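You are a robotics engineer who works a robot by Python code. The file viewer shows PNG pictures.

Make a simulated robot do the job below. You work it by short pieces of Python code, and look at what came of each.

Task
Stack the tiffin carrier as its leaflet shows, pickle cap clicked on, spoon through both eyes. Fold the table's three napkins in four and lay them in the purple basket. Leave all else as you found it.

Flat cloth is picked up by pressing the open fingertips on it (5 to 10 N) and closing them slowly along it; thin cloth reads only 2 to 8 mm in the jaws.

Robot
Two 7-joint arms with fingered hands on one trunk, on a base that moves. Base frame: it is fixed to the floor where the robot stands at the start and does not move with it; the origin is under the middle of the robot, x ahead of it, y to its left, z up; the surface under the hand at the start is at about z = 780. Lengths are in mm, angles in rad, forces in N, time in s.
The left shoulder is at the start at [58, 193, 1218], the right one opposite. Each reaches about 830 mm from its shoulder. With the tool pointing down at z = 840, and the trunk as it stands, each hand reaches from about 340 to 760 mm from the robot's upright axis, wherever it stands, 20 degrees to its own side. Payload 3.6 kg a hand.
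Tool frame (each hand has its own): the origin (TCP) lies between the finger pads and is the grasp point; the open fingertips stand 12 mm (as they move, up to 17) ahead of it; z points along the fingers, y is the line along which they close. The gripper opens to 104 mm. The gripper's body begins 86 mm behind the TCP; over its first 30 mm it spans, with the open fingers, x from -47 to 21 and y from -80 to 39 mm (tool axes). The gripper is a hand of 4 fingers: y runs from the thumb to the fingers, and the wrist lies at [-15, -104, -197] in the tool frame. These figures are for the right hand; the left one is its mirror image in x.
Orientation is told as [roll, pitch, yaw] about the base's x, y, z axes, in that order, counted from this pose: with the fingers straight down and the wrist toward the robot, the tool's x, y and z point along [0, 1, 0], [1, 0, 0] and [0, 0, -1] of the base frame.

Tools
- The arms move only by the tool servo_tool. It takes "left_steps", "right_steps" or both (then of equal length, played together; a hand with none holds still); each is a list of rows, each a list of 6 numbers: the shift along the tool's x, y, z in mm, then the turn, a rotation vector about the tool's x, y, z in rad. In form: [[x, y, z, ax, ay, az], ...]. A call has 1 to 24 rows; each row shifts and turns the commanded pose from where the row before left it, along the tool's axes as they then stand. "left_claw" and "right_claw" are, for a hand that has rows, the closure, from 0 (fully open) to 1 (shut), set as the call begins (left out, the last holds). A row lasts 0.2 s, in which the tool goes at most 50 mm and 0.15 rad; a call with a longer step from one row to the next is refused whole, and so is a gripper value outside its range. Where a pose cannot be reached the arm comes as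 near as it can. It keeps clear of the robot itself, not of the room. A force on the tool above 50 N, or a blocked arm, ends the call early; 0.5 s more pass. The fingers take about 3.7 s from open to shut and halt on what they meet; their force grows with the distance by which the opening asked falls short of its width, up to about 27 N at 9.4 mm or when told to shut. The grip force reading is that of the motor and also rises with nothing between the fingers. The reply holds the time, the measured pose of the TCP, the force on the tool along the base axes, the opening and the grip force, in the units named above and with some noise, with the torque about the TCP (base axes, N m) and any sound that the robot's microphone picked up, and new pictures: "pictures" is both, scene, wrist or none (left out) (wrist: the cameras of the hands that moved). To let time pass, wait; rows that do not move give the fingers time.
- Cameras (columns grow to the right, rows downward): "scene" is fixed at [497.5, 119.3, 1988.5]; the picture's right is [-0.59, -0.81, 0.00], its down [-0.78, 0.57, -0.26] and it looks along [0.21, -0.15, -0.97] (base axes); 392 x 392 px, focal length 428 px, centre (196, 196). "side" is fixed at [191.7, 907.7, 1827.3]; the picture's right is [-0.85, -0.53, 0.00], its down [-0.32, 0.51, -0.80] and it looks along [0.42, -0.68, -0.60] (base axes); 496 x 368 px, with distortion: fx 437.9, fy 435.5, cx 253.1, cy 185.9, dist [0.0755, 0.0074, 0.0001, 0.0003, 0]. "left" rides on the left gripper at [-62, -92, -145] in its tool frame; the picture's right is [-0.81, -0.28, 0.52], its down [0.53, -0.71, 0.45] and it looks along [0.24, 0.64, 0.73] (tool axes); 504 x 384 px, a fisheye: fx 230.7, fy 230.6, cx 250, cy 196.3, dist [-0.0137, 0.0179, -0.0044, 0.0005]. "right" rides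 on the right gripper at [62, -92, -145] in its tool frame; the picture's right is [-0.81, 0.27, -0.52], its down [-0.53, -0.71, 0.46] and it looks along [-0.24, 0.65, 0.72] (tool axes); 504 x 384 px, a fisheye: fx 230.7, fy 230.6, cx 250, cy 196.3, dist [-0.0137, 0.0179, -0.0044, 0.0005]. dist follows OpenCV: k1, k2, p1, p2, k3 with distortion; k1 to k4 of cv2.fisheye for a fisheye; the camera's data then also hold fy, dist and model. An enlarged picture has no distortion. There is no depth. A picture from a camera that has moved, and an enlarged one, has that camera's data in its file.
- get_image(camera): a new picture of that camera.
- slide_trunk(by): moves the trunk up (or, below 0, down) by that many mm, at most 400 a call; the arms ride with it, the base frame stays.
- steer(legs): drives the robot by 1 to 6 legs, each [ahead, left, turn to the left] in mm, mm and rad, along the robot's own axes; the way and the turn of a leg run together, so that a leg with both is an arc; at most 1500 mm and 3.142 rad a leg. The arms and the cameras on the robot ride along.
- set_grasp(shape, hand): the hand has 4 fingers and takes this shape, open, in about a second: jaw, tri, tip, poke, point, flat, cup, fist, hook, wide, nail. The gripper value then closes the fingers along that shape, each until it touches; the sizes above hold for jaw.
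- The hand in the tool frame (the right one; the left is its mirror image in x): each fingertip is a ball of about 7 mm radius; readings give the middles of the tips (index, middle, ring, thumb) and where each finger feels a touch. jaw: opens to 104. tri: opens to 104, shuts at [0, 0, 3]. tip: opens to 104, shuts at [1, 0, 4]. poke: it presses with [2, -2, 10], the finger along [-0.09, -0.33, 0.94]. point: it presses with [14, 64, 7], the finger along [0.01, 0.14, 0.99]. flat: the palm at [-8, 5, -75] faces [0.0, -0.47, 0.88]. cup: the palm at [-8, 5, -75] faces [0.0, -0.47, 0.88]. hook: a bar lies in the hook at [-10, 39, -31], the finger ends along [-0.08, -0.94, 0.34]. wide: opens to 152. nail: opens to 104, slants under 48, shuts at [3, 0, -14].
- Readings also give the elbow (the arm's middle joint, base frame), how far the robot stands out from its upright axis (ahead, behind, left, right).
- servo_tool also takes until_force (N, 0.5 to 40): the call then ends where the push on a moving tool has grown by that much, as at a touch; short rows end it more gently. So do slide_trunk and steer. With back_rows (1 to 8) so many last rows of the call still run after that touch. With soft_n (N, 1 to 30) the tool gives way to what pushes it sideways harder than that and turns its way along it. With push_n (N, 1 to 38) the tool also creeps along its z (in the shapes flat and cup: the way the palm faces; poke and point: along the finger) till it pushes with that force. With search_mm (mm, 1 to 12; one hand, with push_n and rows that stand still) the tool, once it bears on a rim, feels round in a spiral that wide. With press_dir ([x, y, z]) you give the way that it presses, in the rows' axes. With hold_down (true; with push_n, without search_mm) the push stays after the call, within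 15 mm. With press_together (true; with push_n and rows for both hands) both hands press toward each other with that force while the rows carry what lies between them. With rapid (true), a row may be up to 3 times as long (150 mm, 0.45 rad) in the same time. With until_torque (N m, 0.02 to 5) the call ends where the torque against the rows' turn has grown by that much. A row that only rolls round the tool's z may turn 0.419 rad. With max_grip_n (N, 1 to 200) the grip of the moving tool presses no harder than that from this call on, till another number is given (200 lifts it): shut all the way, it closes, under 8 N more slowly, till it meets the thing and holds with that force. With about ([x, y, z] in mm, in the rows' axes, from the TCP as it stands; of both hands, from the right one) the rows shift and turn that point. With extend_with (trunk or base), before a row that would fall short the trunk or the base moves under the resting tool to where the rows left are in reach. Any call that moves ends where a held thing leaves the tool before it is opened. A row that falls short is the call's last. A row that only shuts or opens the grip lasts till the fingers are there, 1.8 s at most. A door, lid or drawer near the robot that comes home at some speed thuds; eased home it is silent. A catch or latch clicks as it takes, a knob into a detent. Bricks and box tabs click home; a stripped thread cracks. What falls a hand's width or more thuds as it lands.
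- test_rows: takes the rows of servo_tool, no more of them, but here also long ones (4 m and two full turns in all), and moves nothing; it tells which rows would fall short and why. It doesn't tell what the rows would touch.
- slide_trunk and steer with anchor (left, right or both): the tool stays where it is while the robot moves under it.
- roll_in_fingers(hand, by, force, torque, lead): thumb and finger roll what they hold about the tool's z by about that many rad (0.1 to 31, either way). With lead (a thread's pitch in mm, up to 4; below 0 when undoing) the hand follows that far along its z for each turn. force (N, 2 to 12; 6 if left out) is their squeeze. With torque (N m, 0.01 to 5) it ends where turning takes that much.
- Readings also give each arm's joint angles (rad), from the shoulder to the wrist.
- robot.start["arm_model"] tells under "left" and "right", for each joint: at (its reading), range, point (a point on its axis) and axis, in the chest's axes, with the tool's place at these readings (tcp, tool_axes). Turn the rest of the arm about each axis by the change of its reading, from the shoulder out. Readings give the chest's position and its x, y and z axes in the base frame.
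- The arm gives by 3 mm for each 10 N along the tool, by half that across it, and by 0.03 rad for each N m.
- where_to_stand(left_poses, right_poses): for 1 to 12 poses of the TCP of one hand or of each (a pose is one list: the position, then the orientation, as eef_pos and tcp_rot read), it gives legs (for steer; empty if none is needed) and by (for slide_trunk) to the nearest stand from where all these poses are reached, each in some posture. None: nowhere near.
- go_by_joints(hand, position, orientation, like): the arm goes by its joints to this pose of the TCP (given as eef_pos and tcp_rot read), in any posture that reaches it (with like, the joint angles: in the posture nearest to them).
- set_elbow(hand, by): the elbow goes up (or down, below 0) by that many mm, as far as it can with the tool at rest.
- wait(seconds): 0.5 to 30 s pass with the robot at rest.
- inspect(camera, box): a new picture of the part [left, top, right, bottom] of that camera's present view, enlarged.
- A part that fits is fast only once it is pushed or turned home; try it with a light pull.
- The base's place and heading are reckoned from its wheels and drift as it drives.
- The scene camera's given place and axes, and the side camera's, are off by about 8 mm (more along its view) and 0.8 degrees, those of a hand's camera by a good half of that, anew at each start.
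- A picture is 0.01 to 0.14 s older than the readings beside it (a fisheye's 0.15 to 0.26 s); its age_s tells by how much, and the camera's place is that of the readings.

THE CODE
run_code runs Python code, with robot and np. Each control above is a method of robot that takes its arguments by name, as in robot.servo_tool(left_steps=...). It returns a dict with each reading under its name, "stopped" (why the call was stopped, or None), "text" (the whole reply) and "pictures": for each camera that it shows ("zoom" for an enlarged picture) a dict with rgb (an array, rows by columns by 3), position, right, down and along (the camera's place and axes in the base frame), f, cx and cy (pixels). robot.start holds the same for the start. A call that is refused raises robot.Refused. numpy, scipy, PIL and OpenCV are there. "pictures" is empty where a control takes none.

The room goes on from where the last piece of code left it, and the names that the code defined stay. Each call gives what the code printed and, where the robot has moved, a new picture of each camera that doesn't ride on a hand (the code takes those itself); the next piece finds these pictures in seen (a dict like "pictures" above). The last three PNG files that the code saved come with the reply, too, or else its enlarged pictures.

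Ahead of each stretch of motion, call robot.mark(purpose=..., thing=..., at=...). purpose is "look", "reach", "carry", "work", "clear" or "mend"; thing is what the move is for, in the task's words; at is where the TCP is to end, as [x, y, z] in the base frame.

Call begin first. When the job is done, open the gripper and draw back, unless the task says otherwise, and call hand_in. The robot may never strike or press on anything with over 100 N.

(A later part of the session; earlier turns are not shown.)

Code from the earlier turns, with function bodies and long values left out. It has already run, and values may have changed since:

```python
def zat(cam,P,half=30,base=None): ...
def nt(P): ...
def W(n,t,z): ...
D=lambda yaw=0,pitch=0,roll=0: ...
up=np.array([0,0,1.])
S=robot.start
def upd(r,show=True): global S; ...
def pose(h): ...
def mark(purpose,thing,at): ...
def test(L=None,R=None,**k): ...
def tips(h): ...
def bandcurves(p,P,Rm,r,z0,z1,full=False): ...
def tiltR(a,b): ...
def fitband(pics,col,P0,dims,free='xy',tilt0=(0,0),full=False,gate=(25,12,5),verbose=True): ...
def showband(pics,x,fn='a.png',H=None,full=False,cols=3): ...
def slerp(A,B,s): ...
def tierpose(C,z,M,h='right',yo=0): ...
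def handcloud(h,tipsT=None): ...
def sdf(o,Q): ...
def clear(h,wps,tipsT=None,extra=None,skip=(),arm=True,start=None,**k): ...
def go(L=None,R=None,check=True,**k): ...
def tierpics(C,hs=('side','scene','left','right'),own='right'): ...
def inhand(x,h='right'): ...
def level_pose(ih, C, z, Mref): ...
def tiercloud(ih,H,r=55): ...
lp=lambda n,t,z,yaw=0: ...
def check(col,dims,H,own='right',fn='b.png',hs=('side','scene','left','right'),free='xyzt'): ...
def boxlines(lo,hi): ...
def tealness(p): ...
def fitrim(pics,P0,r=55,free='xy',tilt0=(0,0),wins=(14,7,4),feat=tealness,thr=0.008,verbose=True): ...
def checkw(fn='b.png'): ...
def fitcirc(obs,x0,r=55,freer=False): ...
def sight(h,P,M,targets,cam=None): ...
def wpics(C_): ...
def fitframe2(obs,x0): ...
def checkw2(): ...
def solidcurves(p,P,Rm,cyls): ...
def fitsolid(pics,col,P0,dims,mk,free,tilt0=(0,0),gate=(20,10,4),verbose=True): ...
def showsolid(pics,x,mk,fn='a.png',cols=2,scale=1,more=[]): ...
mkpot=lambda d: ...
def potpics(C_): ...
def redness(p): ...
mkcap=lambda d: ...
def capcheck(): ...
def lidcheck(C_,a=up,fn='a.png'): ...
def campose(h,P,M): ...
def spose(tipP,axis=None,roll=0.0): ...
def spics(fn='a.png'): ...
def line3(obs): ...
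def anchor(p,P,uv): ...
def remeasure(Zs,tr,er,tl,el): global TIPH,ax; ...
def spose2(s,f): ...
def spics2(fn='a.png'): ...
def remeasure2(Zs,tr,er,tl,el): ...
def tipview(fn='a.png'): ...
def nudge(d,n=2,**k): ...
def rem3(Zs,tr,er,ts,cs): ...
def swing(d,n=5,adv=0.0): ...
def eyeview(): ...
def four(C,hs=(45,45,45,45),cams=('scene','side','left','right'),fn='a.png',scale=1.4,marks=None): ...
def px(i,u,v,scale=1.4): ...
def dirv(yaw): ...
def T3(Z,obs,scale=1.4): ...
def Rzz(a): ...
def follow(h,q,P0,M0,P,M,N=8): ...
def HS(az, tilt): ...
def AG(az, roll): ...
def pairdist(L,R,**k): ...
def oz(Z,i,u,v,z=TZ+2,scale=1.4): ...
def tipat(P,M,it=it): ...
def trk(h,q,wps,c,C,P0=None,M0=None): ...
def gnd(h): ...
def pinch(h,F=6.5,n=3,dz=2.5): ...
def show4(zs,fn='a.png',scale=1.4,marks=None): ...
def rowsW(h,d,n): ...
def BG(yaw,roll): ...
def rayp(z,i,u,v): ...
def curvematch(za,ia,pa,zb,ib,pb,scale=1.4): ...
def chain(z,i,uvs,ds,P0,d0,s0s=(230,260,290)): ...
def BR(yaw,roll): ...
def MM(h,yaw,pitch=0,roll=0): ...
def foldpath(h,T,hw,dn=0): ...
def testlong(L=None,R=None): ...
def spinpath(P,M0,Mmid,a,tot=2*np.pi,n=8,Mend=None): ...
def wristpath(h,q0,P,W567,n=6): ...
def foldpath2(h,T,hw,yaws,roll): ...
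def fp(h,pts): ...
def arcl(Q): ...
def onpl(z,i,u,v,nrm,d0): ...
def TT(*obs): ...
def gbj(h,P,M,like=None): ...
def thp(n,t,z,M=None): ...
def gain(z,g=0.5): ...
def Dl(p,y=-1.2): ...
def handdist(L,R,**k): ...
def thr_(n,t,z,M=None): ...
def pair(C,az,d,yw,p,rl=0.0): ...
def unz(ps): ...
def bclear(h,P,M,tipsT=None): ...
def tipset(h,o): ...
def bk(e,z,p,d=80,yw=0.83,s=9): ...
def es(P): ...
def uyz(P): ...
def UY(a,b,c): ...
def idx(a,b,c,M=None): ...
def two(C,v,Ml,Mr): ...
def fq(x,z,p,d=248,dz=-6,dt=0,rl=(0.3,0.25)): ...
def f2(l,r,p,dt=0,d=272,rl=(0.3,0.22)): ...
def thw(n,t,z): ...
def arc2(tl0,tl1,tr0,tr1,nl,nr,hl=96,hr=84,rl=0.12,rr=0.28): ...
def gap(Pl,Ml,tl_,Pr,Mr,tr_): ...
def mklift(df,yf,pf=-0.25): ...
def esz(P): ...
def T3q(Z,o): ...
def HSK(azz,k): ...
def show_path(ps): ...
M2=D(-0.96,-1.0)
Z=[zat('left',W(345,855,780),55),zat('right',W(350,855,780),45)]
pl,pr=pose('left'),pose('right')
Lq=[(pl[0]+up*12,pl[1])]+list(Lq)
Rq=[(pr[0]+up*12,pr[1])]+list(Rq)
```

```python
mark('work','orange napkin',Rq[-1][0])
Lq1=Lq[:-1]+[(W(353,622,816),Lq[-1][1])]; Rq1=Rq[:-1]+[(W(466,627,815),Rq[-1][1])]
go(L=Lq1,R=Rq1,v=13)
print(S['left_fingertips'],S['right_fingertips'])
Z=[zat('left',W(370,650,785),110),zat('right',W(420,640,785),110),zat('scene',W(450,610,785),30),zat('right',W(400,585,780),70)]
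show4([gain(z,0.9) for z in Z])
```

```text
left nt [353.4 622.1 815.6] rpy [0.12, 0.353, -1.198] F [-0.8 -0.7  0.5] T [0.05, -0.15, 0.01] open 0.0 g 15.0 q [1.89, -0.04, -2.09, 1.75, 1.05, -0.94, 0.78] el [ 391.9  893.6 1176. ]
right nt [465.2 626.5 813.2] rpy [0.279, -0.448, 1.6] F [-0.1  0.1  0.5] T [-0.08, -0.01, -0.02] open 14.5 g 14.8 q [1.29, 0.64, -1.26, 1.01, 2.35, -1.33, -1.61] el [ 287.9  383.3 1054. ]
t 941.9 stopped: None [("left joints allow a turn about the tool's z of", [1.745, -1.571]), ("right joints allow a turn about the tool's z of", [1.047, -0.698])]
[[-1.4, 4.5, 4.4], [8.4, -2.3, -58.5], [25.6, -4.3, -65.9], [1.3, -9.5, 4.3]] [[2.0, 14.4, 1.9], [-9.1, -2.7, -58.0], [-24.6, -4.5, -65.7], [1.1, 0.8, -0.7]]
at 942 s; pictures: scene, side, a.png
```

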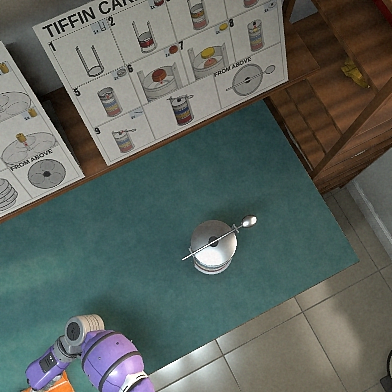

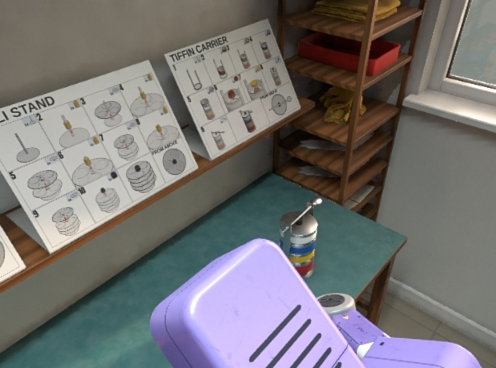

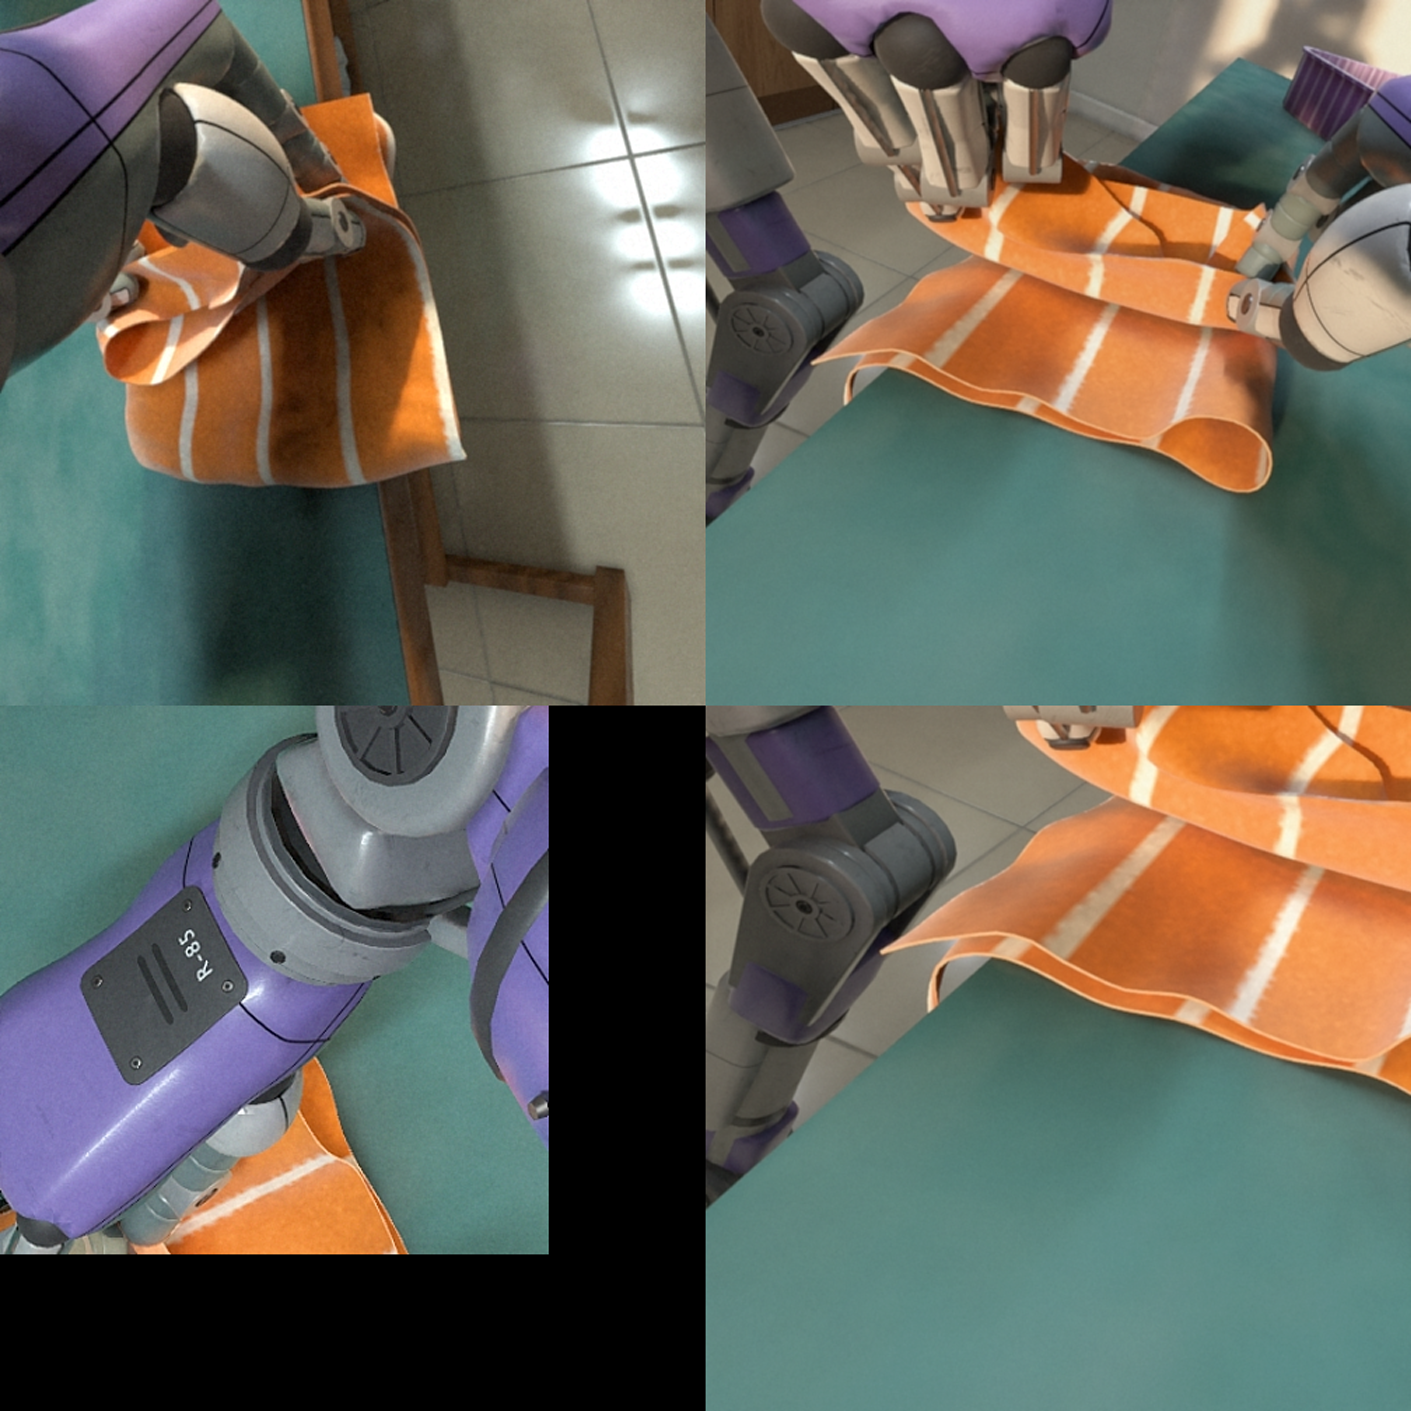

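```python
for u_,v_ in [(895,364),(1027,411),(1147,447),(1240,491)]: print(nt(oz(Z,1,u_,v_,779.5)))
for u_,v_ in [(930,365),(1060,410),(1178,422)]: print('top',nt(oz(Z,1,u_,v_,786)))
print('corner3'); T3(Z,{0:(370,94),1:(813,362)})
print('fold')
for u_,v_ in [(135,460),(188,481),(267,485),(356,485),(466,458)]: print(nt(oz(Z,0,u_,v_,788)))
print(nt(oz(Z,2,350,1165,780)))
Z2=[zat('left',W(420,630,810),55),zat('right',W(420,640,810),50)]
show4([gain(z,0.9) for z in Z2],fn='b.png')
```

```text
[373.  576.6 779.5]
[413.2 579.3 779.5]
[450.3 584.1 779.5]
[481.3 582.6 779.5]
top [383.9 575.6 786. ]
top [422.5 578.7 786. ]
top [456.3 591.5 786. ]
corner3
[349.3 574.2 769.3] [0.5, 0.5]
fold
[500.7 724.6 788. ]
[466.4 731.9 788. ]
[421.  730.8 788. ]
[377.7 728.  788. ]
[331.4 716.5 788. ]
[453.  588.2 780. ]
at 942 s; pictures: b.png
```

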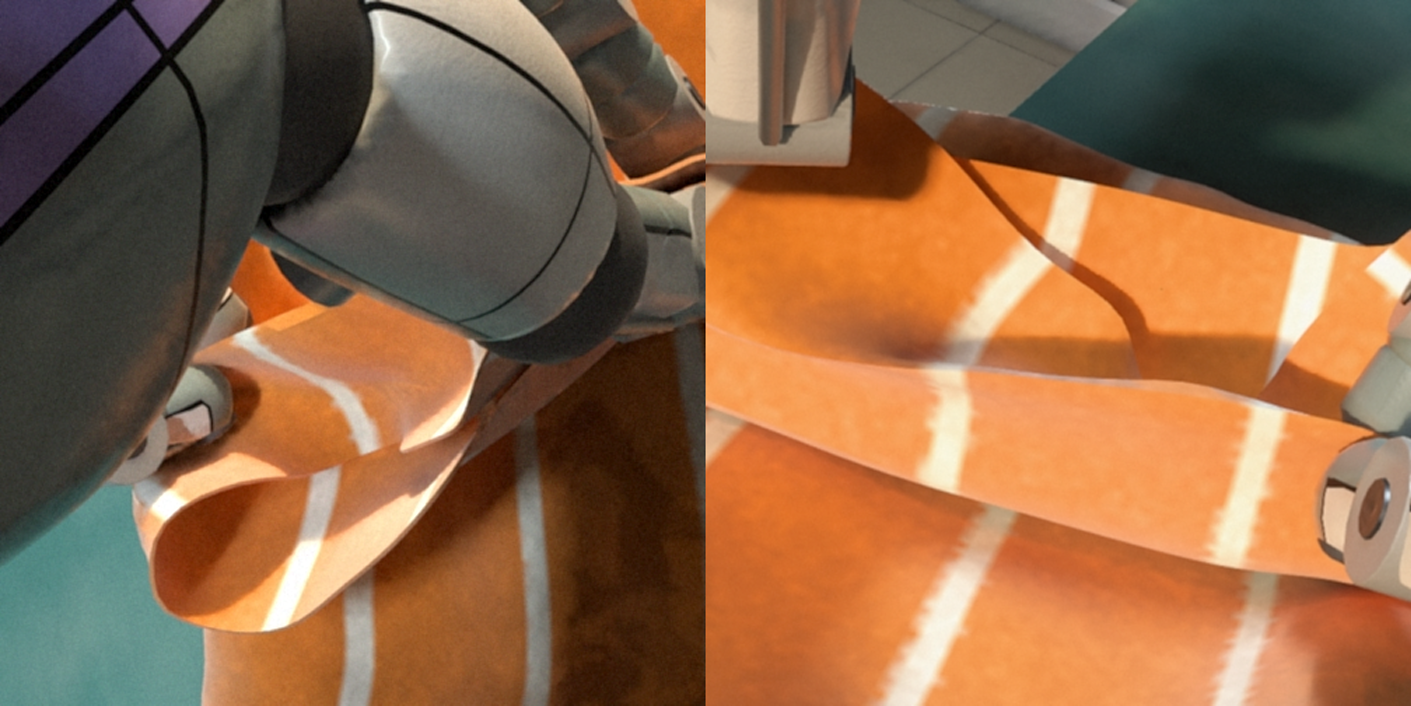

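```python
Ml,Mr=Lq[-1][1],Rq[-1][1]
go(L=[(W(353,617,806),Ml)],R=[(W(466,621,806),Mr)],v=6)
r=robot.servo_tool(left_steps=[[0]*6]*4,right_steps=[[0]*6]*4,left_claw=1-22/104,right_claw=1-22/104); upd(r)
print([nt(p) for p in tips('left')],[nt(p) for p in tips('right')])
Z=[zat('left',W(380,620,790),90),zat('right',W(420,620,790),90)]
show4([gain(z,0.9) for z in Z])
```

```text
left nt [353.2 617.  806. ] rpy [0.121, 0.351, -1.196] F [-0.6 -0.7  0.4] T [0.06, -0.12, 0.01] open 0.0 g 15.1 q [1.8, -0.02, -2.02, 1.72, 1.0, -1.0, 0.72] el [ 387.2  897.9 1148. ]
right nt [465.5 621.6 805.7] rpy [0.281, -0.447, 1.6] F [-0.   0.2  0.7] T [-0.1, -0.02, 0.0] open 14.5 g 15.2 q [1.28, 0.63, -1.26, 0.96, 2.35, -1.35, -1.64] el [ 288.3  387.4 1052. ]
t 943.0 stopped: None [("left joints allow a turn about the tool's z of", [1.571, -1.571]), ("right joints allow a turn about the tool's z of", [1.047, -0.524])]
left nt [353.  616.8 805.9] rpy [0.121, 0.351, -1.196] F [-0.7 -0.8  0.2] T [0.07, -0.14, 0.01] open 22.2 g 0.1 q [1.8, -0.02, -2.02, 1.72, 1.0, -1.0, 0.72] el [ 387.2  897.9 1148. ]
right nt [466.3 621.  805.6] rpy [0.281, -0.447, 1.6] F [0.1 0.3 0.7] T [-0.1, -0.01, 0.01] open 21.8 g 0.1 q [1.29, 0.62, -1.26, 0.96, 2.35, -1.35, -1.64] el [ 288.3  387.4 1052. ]
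t 944.6 stopped: None [('left_mean force', [-0.79, -0.61, 0.19]), ('right_mean force', [-0.01, 0.27, 0.71]), ("left joints allow a turn about the tool's z of", [1.571, -1.571]), ("right joints allow a turn about the tool's z of", [1.047, -0.524])]
[array([359.1, 601.4, 795.3]), array([360.7, 606.7, 852. ]), array([374.2, 610.5, 863.2]), array([346.7, 634.5, 809.8])] [array([464.7, 638.4, 810.4]), array([488.5, 598.9, 842.7]), array([506.8, 595.4, 844.2]), array([466.4, 604.7, 794. ])]
at 945 s; pictures: scene, side, a.png
```

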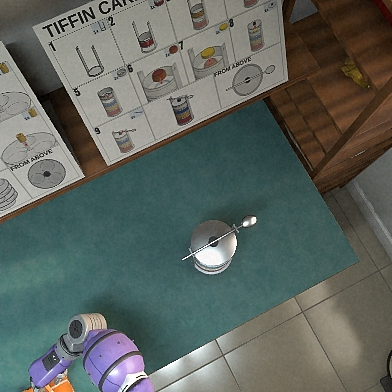

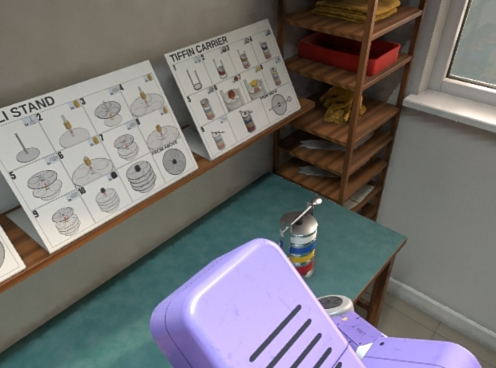

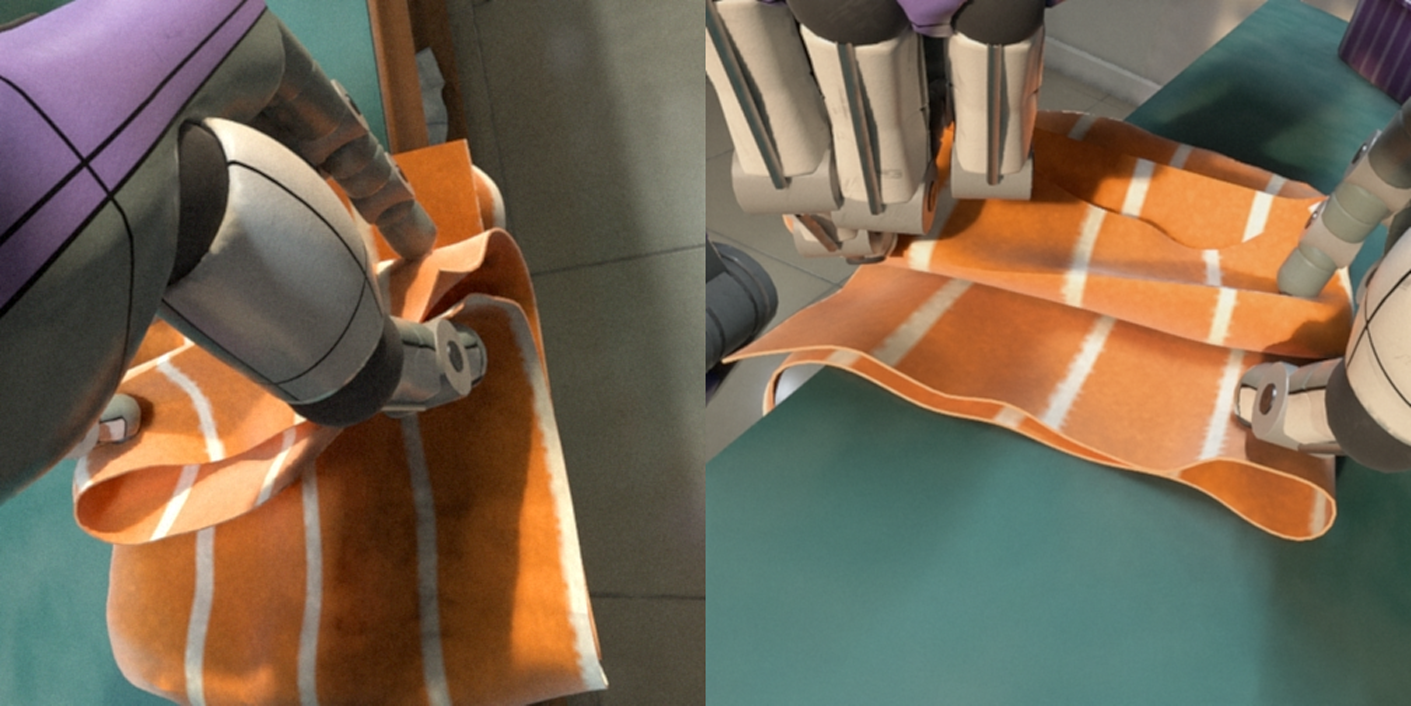

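```python
Lq=[(W(354,590,807),Ml),(W(355,556,808),Ml),(W(355,535,832),Ml)]
Rq=[(W(466,595,809),Mr),(W(466,561,811),Mr),(W(466,540,838),Mr)]
mark('work','orange napkin',Rq[-1][0])
go(L=Lq,R=Rq,v=9)
Z=[zat('left',W(400,640,790),110),zat('right',W(410,640,790),90)]
show4([gain(z,0.9) for z in Z])
```

```text
left nt [355.3 535.4 832.4] rpy [0.12, 0.351, -1.205] F [-0.8 -0.6  0.4] T [0.05, -0.13, 0.0] open 22.2 g 0.0 q [1.51, -0.18, -1.65, 1.46, 0.88, -1.32, 0.44] el [ 349.5  845.7 1076. ]
right nt [465.7 539.8 838.2] rpy [0.281, -0.447, 1.6] F [0.2 0.1 0.6] T [-0.07, 0.0, 0.02] open 21.8 g 0.0 q [1.32, 0.76, -1.23, 0.93, 2.38, -1.52, -1.68] el [ 276.3  353.3 1075. ]
t 947.7 stopped: None [("left joints allow a turn about the tool's z of", [1.047, -1.047]), ("right joints allow a turn about the tool's z of", [1.222, -0.524])]
at 948 s; pictures: scene, side, a.png
```

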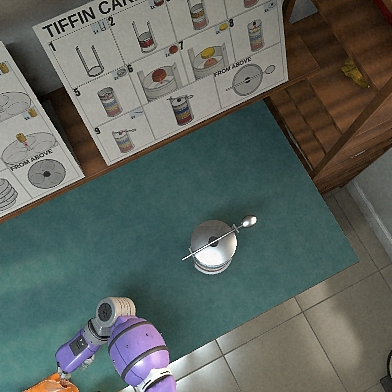

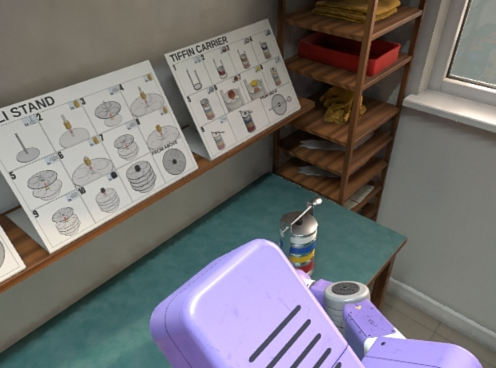

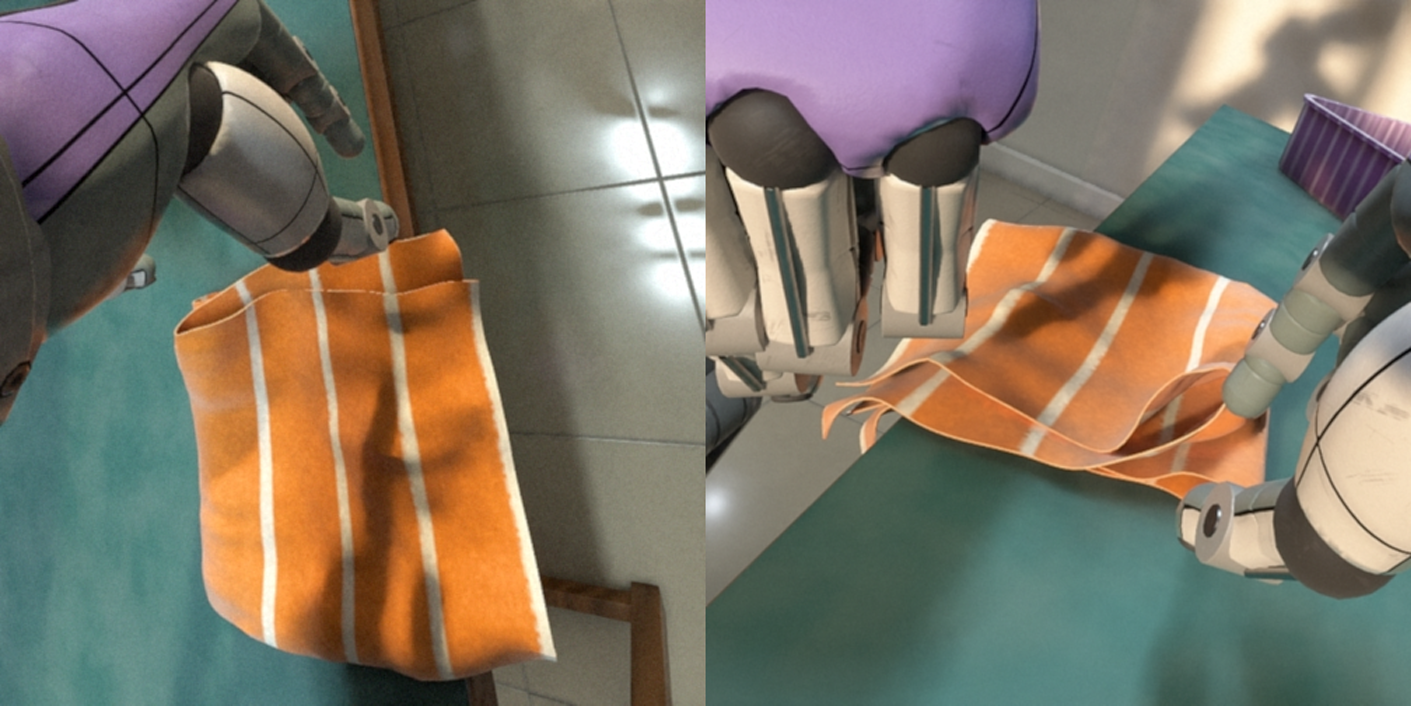

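```python
T3(Z,{0:(478,281),1:(836,384)})
T3(Z,{0:(443,229),1:(826,438)})
T3(Z,{0:(556,659),1:(988,219)})
T3(Z,{0:(386,293),1:(950,362)})
T3(Z,{0:(316,291),1:(1035,421)})
T3(Z,{0:(270,644),1:(1224,281)})
T3(Z,{0:(443,680),1:(1070,228)})
for u_,v_ in [(900,415),(1027,458),(1175,490)]: print(nt(oz(Z,1,u_,v_,783)))
Z2=[zat('right',W(355,580,765),30),zat('left',W(355,585,770),45),zat('scene',W(450,590,790),30),zat('right',W(450,590,790),55)]
show4([gain(z,0.8) for z in Z2],fn='b.png')
```

```text
[338.3 589.5 763.3] [0.4, 0.4]
[350.5 565.1 762.5] [0.0, 0.0]
[332.1 717.  784.3] [1.2, 1.2]
[373.7 587.3 790.6] [1.4, 1.4]
[409.5 582.5 788.2] [1.3, 1.3]
[450.4 722.7 801.8] [2.1, 2.1]
[371.6 721.6 796.5] [2.7, 2.7]
[371.8 564.7 783. ]
[412.2 569.3 783. ]
[459.5 583.1 783. ]
at 948 s; pictures: b.png
```

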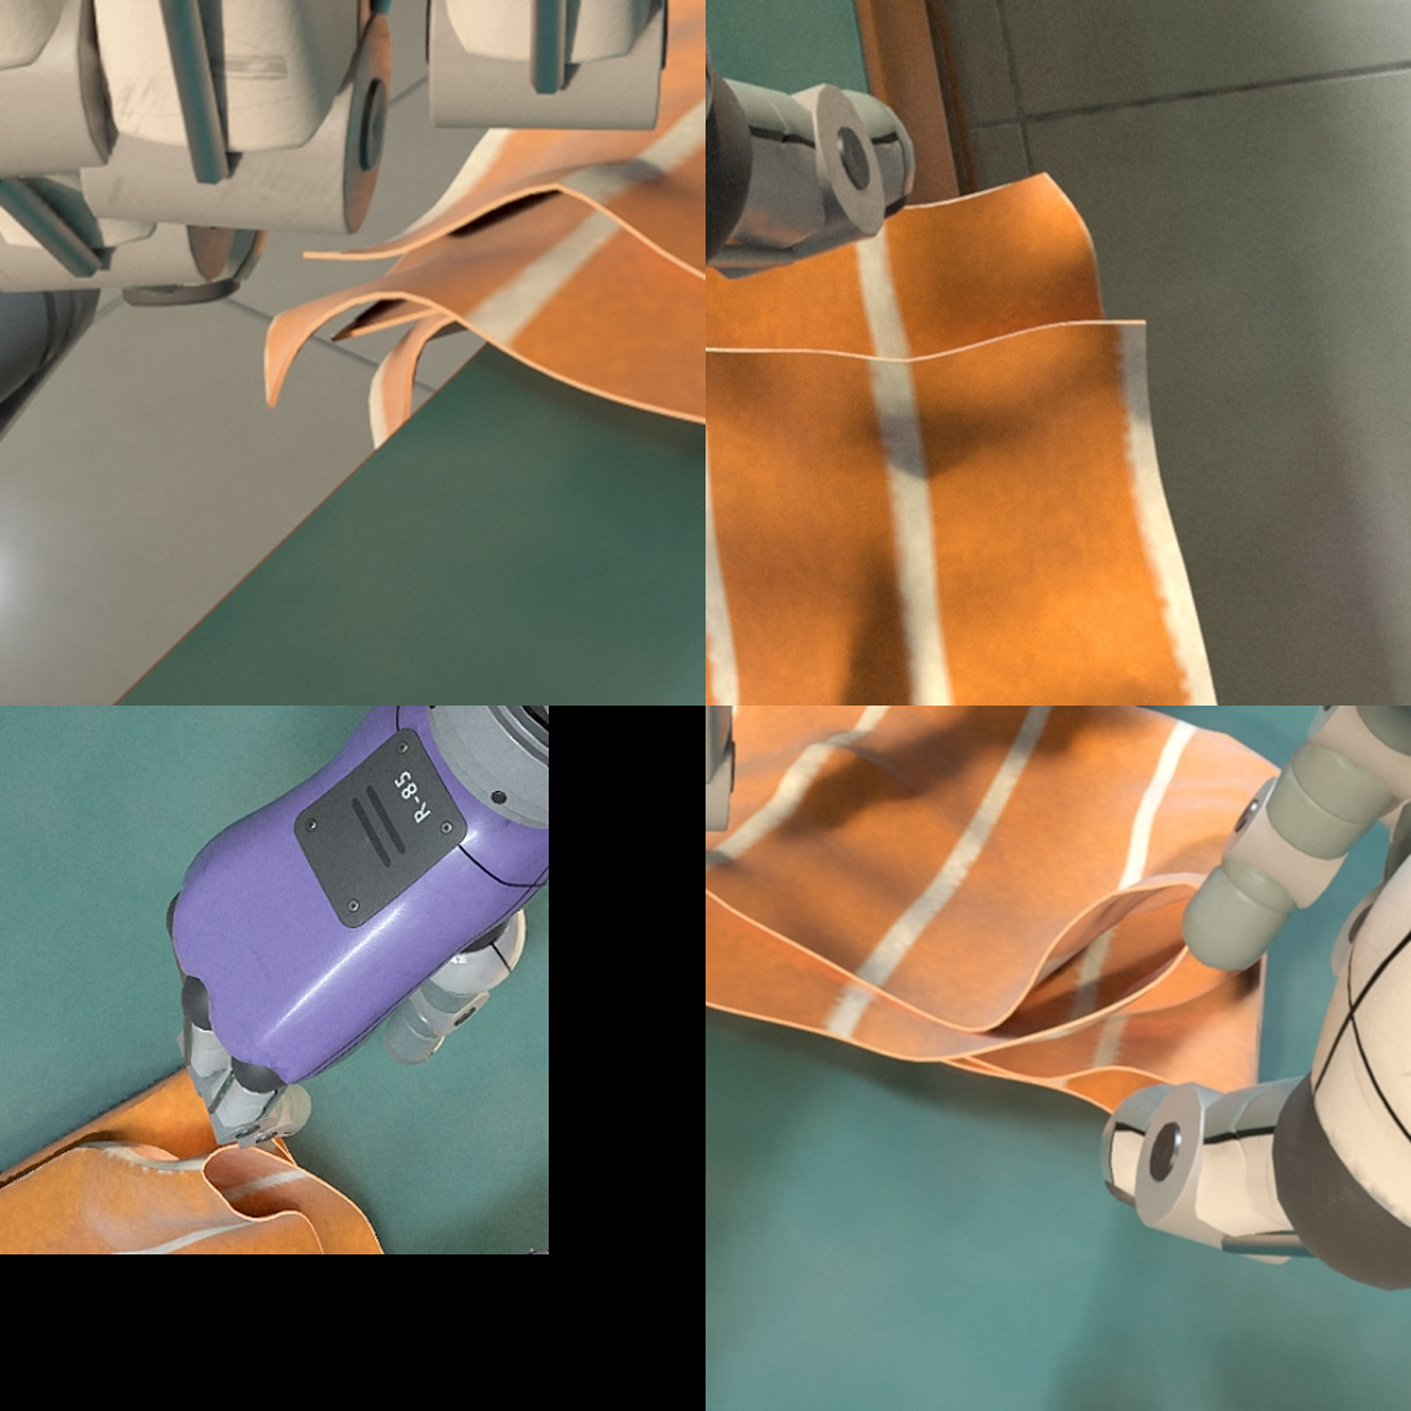

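```python
pl,pr=pose('left'),pose('right')
M2=D(-1.05,-1.0); M2r=D(1.05,-1.0)
thM=np.array([1,-48,2.7]); thR=np.array([-1,-48,2.7])
Lq=[(W(355,570,872),slerp(pl[1],M2,0.1)),(W(350,690,880),slerp(pl[1],M2,0.45)),(W(345,775,845),slerp(pl[1],M2,0.8)),(W(360,800,738)-M2@thM,M2)]
Rq=[(W(462,528,858),slerp(pr[1],M2r,0.1)),(W(420,510,862),slerp(pr[1],M2r,0.45)),(W(365,505,835),slerp(pr[1],M2r,0.8)),(W(352,505,738)-M2r@thR,M2r)]
handdist(Lq,Rq); test(L=Lq,R=Rq); clear('left',Lq,tipsT=tipset('left',82)); clear('right',Rq,tipsT=tipset('right',82))
```

```text
hand gap [58, 58, 60, 77, 103, 129, 149, 167, 186, 206, 218, 217, 213, 211]
14 rows every row is in reach
left fingertips at the last pose, as now bent (base frame): [[497.0, 696.0, 792.0], [486.0, 751.0, 800.0], [498.0, 765.0, 803.0], [489.0, 716.0, 761.0]]
right fingertips at the last pose, as now bent (base frame): [[450.0, 472.0, 793.0], [421.0, 425.0, 801.0], [429.0, 407.0, 804.0], [437.0, 456.0, 762.0]]
left 14 rows; clearances {'table': (7, 12, 24)} max q4 2.32 ikerr 0.0
right 10 rows; clearances {'table': (8, 7, 24)} max q4 1.49 ikerr 0.0
at 948 s; pictures: scene, side
```

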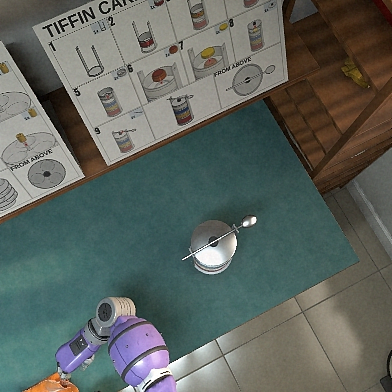

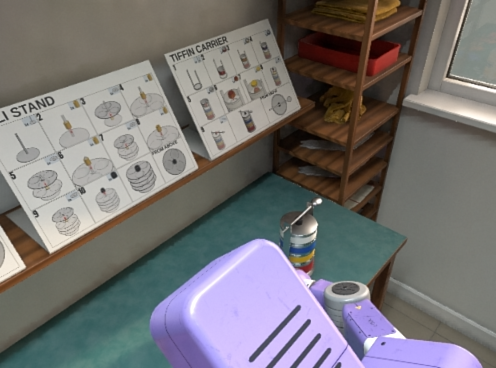

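```python
Lq=[(W(355,570,872),slerp(pl[1],M2,0.1)),(W(350,690,882),slerp(pl[1],M2,0.45)),(W(340,770,845),slerp(pl[1],M2,0.8)),(W(352,795,738)-M2@thM,M2)]
Rq=[(W(462,528,862),slerp(pr[1],M2r,0.1)),(W(415,510,872),slerp(pr[1],M2r,0.45)),(W(352,505,842),slerp(pr[1],M2r,0.8)),(W(345,505,738)-M2r@thR,M2r)]
clear('left',Lq,tipsT=tipset('left',82)); clear('right',Rq,tipsT=tipset('right',82))
mark('reach','orange napkin',Lq[-1][0])
go(L=Lq,R=Rq,v=20,lc=1-82/104,rc=1-82/104)
Z=[zat('left',W(350,700,765),55),zat('right',W(350,700,765),40),zat('left',W(350,590,762),40),zat('right',W(350,590,762),55)]
show4([gain(z,0.8) for z in Z])
```

```text
left 14 rows; clearances {'table': (14, 12, 24)} max q4 2.33 ikerr 0.0
right 10 rows; clearances {'table': (18, 8, 24)} max q4 1.55 ikerr 0.0
left nt [362.3 773.1 778.4] rpy [-0.009, -1.007, -1.043] F [ 0.3  0.9 -0.5] T [-0.1, -0.02, -0.14] open 84.2 g 0.0 q [0.3, 0.65, -0.73, 1.57, -0.21, 0.7, 0.57] el [  80.1 1109.4  956. ]
right nt [355.9 526.7 779.4] rpy [0.007, -1.0, 1.045] F [-0.1 -0.   0.6] T [-0.08, 0.05, -0.03] open 83.8 g 0.1 q [0.13, 0.72, -0.21, 1.32, 2.69, -1.2, -2.26] el [ 36.1 350.3 980. ]
t 951.8 stopped: None [("left joints allow a turn about the tool's z of", [3.491, -1.396]), ("right joints allow a turn about the tool's z of", [2.094, -1.571])]
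at 952 s; pictures: scene, side, a.png
```

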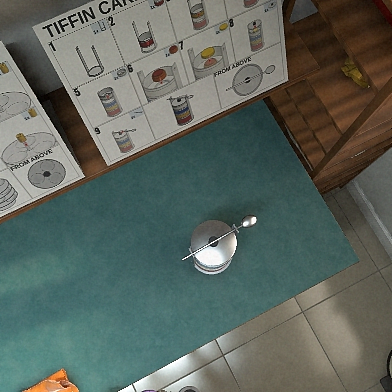

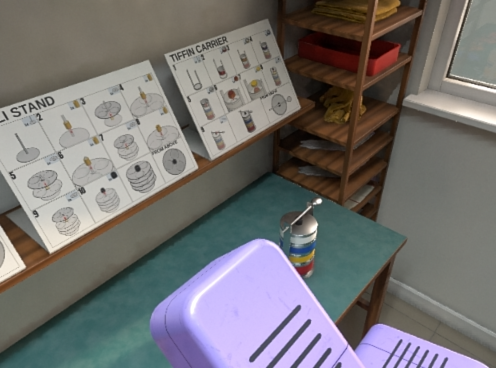

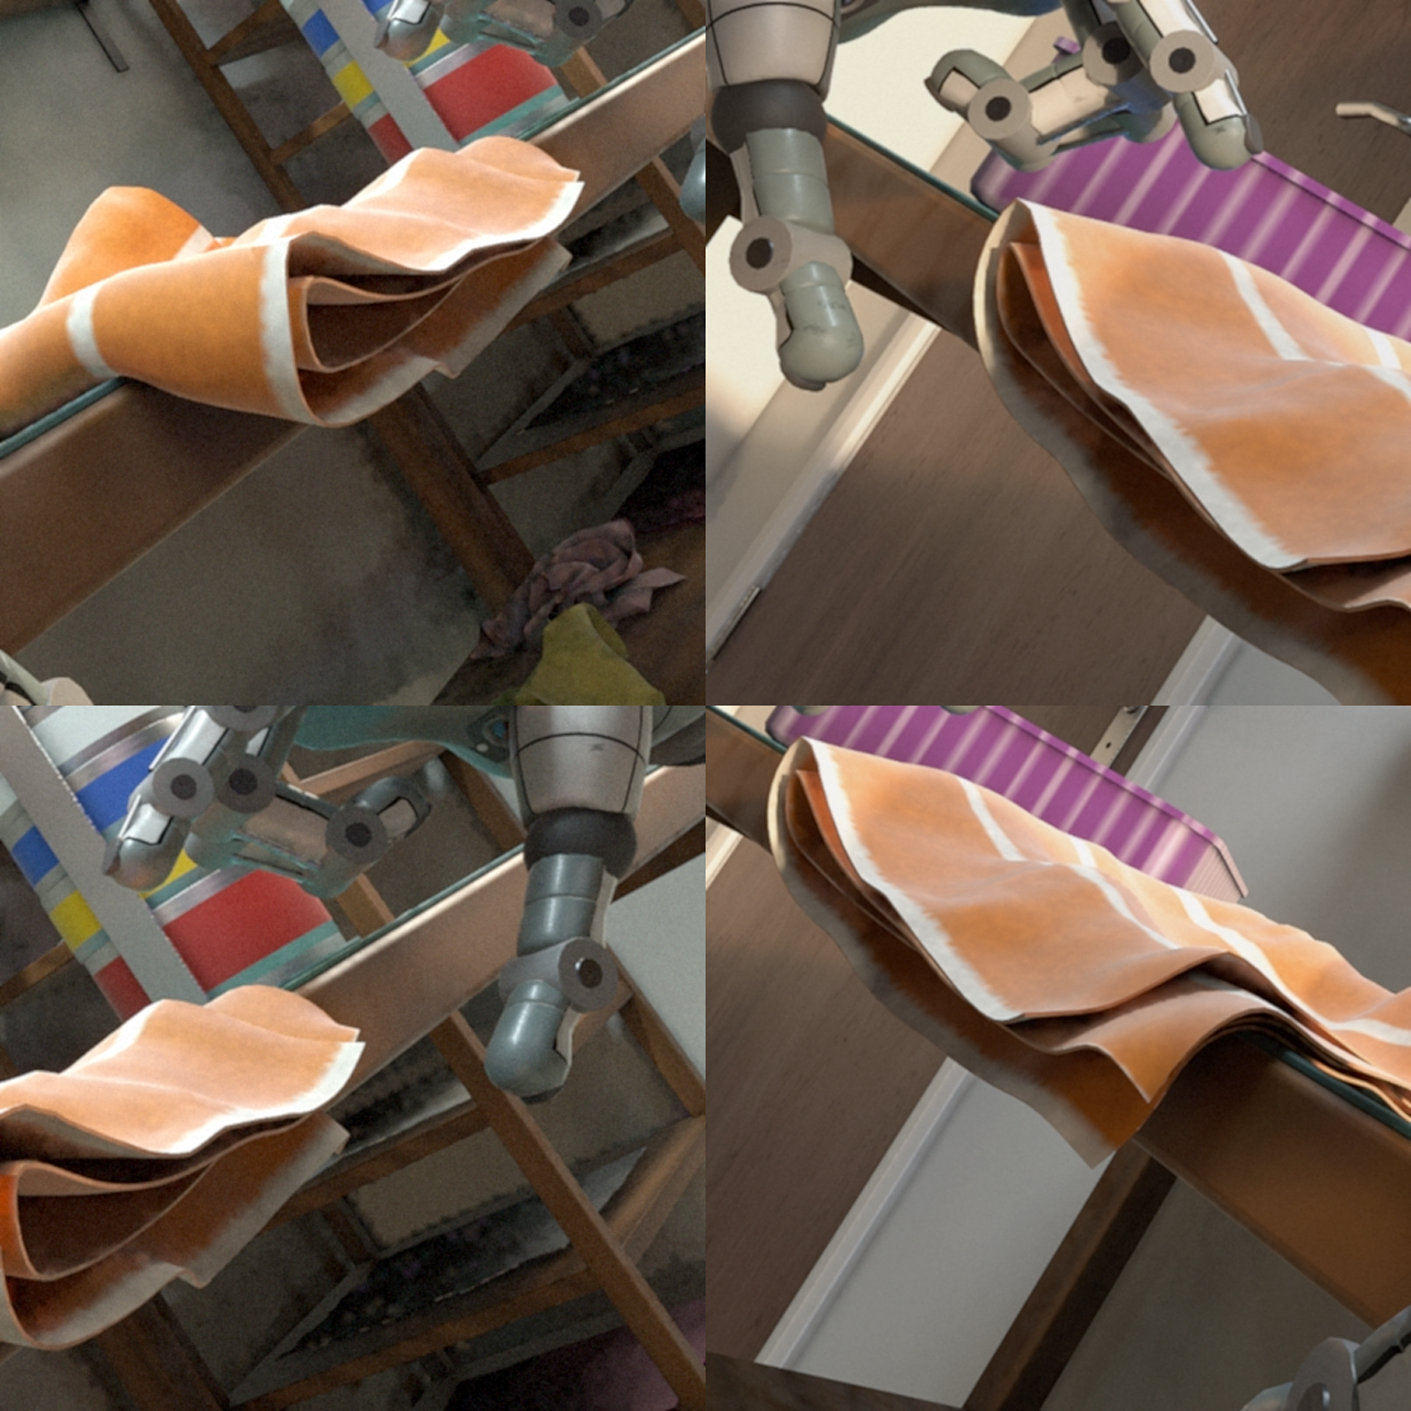

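```python
T3(Z,{0:(289,238),1:(1020,200)})
T3(Z,{2:(349,1134),3:(1092,1166)})
T3(Z,{2:(364,1043),3:(1005,1022)})
T3(Z,{2:(360,1029),3:(1148,1103)})
o=curvematch(Z[0],0,[(292,320),(303,390),(325,425),(365,416),(410,388),(452,377),(510,315)],Z[3],3,[(803,738),(780,770),(768,820),(785,880),(830,935),(875,995),(940,1050),(1010,1095),(1092,1166)])
o=curvematch(Z[0],0,[(330,233),(385,262),(430,270),(490,245),(545,238)],Z[3],3,[(810,742),(825,800),(860,870),(890,900),(930,955),(975,1005),(1005,1022)])
```

```text
[332.7 717.5 782.4] [0.7, 0.7]
[356.3 578.1 745.4] [1.2, 1.2]
[337.4 594.1 759.5] [2.2, 2.2]
[348.2 565.2 761. ] [1.9, 1.9]
(292, 320) -> (779, 773) [336. 725. 772.] 0.0
(303, 390) -> (769, 817) [340. 726. 761.] 0.1
(325, 425) -> (780, 861) [345. 719. 754.] 0.0
(365, 416) -> (791, 888) [346. 707. 751.] 0.0
(410, 388) -> (808, 908) [345. 692. 750.] 0.0
(452, 377) -> (858, 972) [350. 668. 745.] 0.0
(510, 315) -> (832, 937) [337. 660. 750.] 0.0
(330, 233) -> (812, 748) [332. 708. 780.] 0.0
(385, 262) -> (829, 807) [335. 691. 771.] 0.0
(430, 270) -> (853, 856) [338. 675. 765.] 0.0
(490, 245) -> (886, 896) [337. 651. 763.] 0.0
(545, 238) -> (963, 991) [342. 617. 756.] 0.0
at 952 s; pictures: none, as the robot has not moved
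```

```python
tl=704
wp=[(360,tl+48,733),(366,tl+20,732),(367,tl,733),(363,tl,741),(357,tl,749),(353,tl,758),(351,tl,767)]
Ls=[(W(*p)-M2@thM,M2) for p in wp]
test(L=Ls); clear('left',Ls,tipsT=tipset('left',82)); handdist(Ls,[pose('right')]*len(Ls))
mark('reach','orange napkin',Ls[-1][0])
go(L=Ls,v=11)
Z=[zat('left',W(345,700,778),60),zat('right',W(345,700,778),40)]
show4([gain(z,0.8) for z in Z])
print([nt(p) for p in tips('left')])
```

```text
5 rows every row is in reach
left fingertips at the last pose, as now bent (base frame): [[478.0, 589.0, 847.0], [462.0, 659.0, 831.0], [473.0, 673.0, 833.0], [460.0, 639.0, 766.0]]
left 5 rows; clearances {'table': (8, 3, 24)} max q4 1.71 ikerr 0.0
hand gap [165, 131, 100, 88, 90]
left nt [362.6 682.5 808.5] rpy [0.005, -1.0, -1.055] F [-0.   0.9 -0.7] T [-0.11, -0.03, -0.1] open 84.2 g 0.1 q [0.35, 0.52, -0.83, 1.71, -0.27, 0.43, 0.56] el [  88.6 1073.3  936. ]
t 954.9 stopped: None [("left joints allow a turn about the tool's z of", [4.014, -0.873])]
[array([377.2, 656.1, 847. ]), array([350.1, 722.9, 831.3]), array([358.5, 738.6, 833. ]), array([350.4, 703.3, 765.3])]
at 955 s; pictures: scene, side, a.png
```

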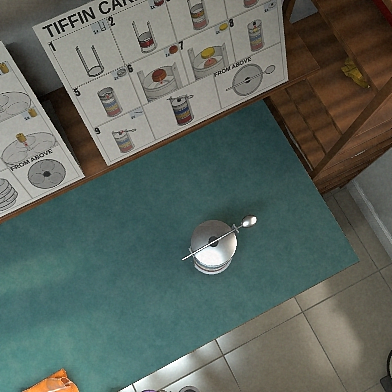

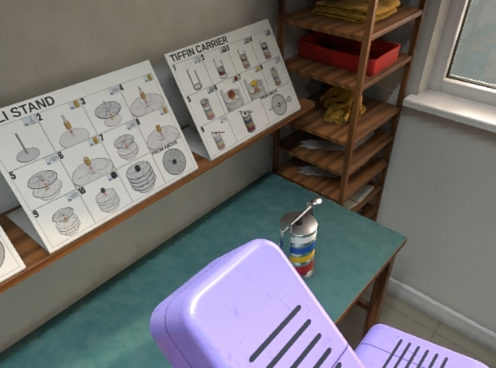

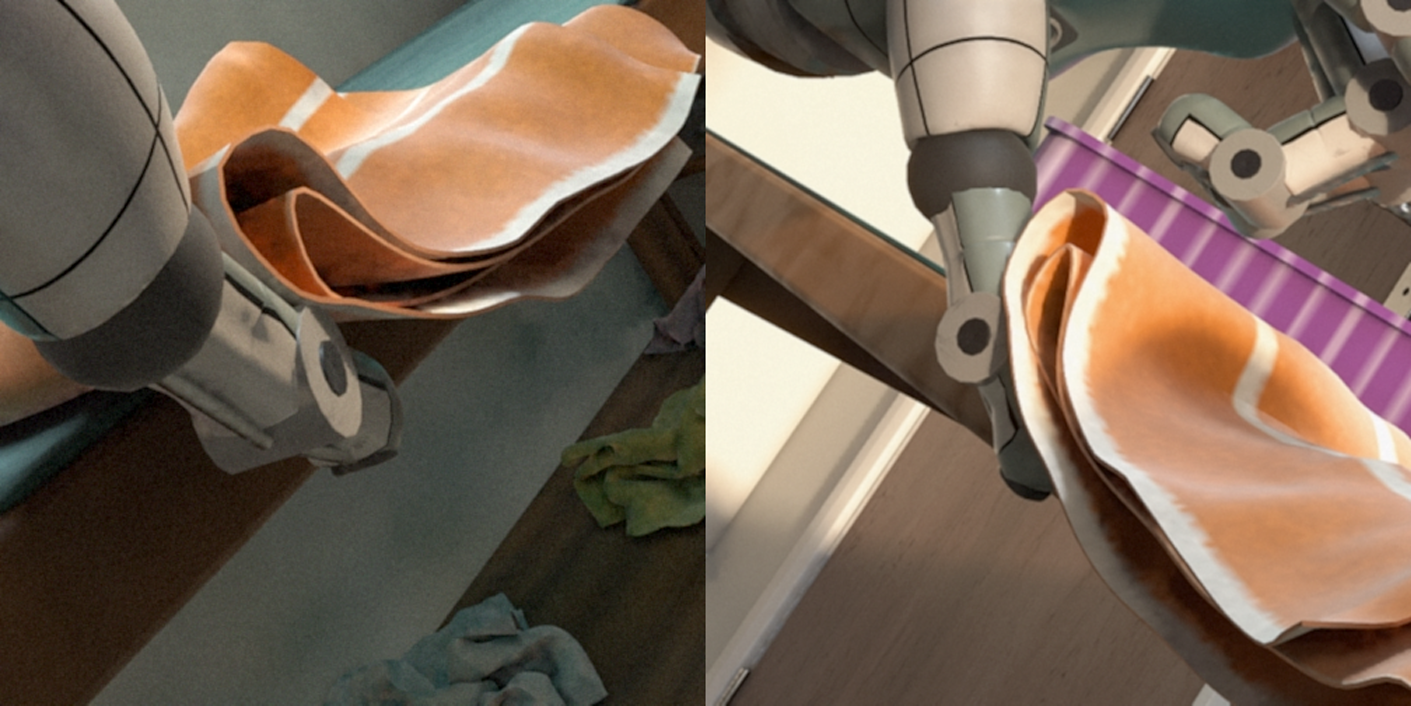

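```python
o=curvematch(Z[0],0,[(270,130),(222,170),(240,235),(300,300),(380,312),(470,312)],Z[1],1,[(1100,200),(1075,190),(1035,210),(1005,275),(1015,380),(1055,500),(1110,590),(1200,690)])
mark('reach','orange napkin',W(352,701,783))
go(L=[(W(352,701,783),M2)],lc=1.0,N=14,hold=5,ease=False,max_grip_n=15)
print(S['left_fingertips'])
Z=[zat('left',W(350,650,770),70),zat('right',W(350,650,770),55)]
show4([gain(z,0.8) for z in Z])
print([nt(p) for p in tips('left')])
```

```text
(270, 130) -> (1100, 200) [333. 705. 804.] 0.9
(222, 170) -> (1100, 200) [336. 713. 803.] 0.0
(240, 235) -> (1035, 210) [331. 720. 796.] 0.1
(300, 300) -> (1009, 266) [331. 717. 785.] 0.1
(380, 312) -> (1009, 322) [332. 705. 776.] 0.0
(470, 312) -> (1019, 392) [333. 689. 767.] 0.1
left nt [351.7 701.7 782.5] rpy [0.005, -1.0, -1.055] F [ 0.3  0.9 -0.5] T [-0.11, -0.02, -0.15] open 0.0 g 15.2 q [0.31, 0.53, -0.8, 1.62, -0.26, 0.54, 0.52] el [  78.3 1074.8  936.1]
t 959.2 stopped: None [('left_mean force', [0.44, 0.93, -0.44]), ('right_mean force', [-0.12, -0.03, 0.55]), ("left joints allow a turn about the tool's z of", [3.491, -1.047])]
[[-1.9, 2.9, 4.5], [9.3, -3.3, -51.9], [25.2, -6.8, -61.6], [0.1, -12.9, 4.0]]
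[array([352.8, 696.1, 782.5]), array([337.1, 745.7, 807.8]), array([345.9, 762.3, 810.1]), array([350.1, 704.9, 769.5])]
at 959 s; pictures: scene, side, a.png
```

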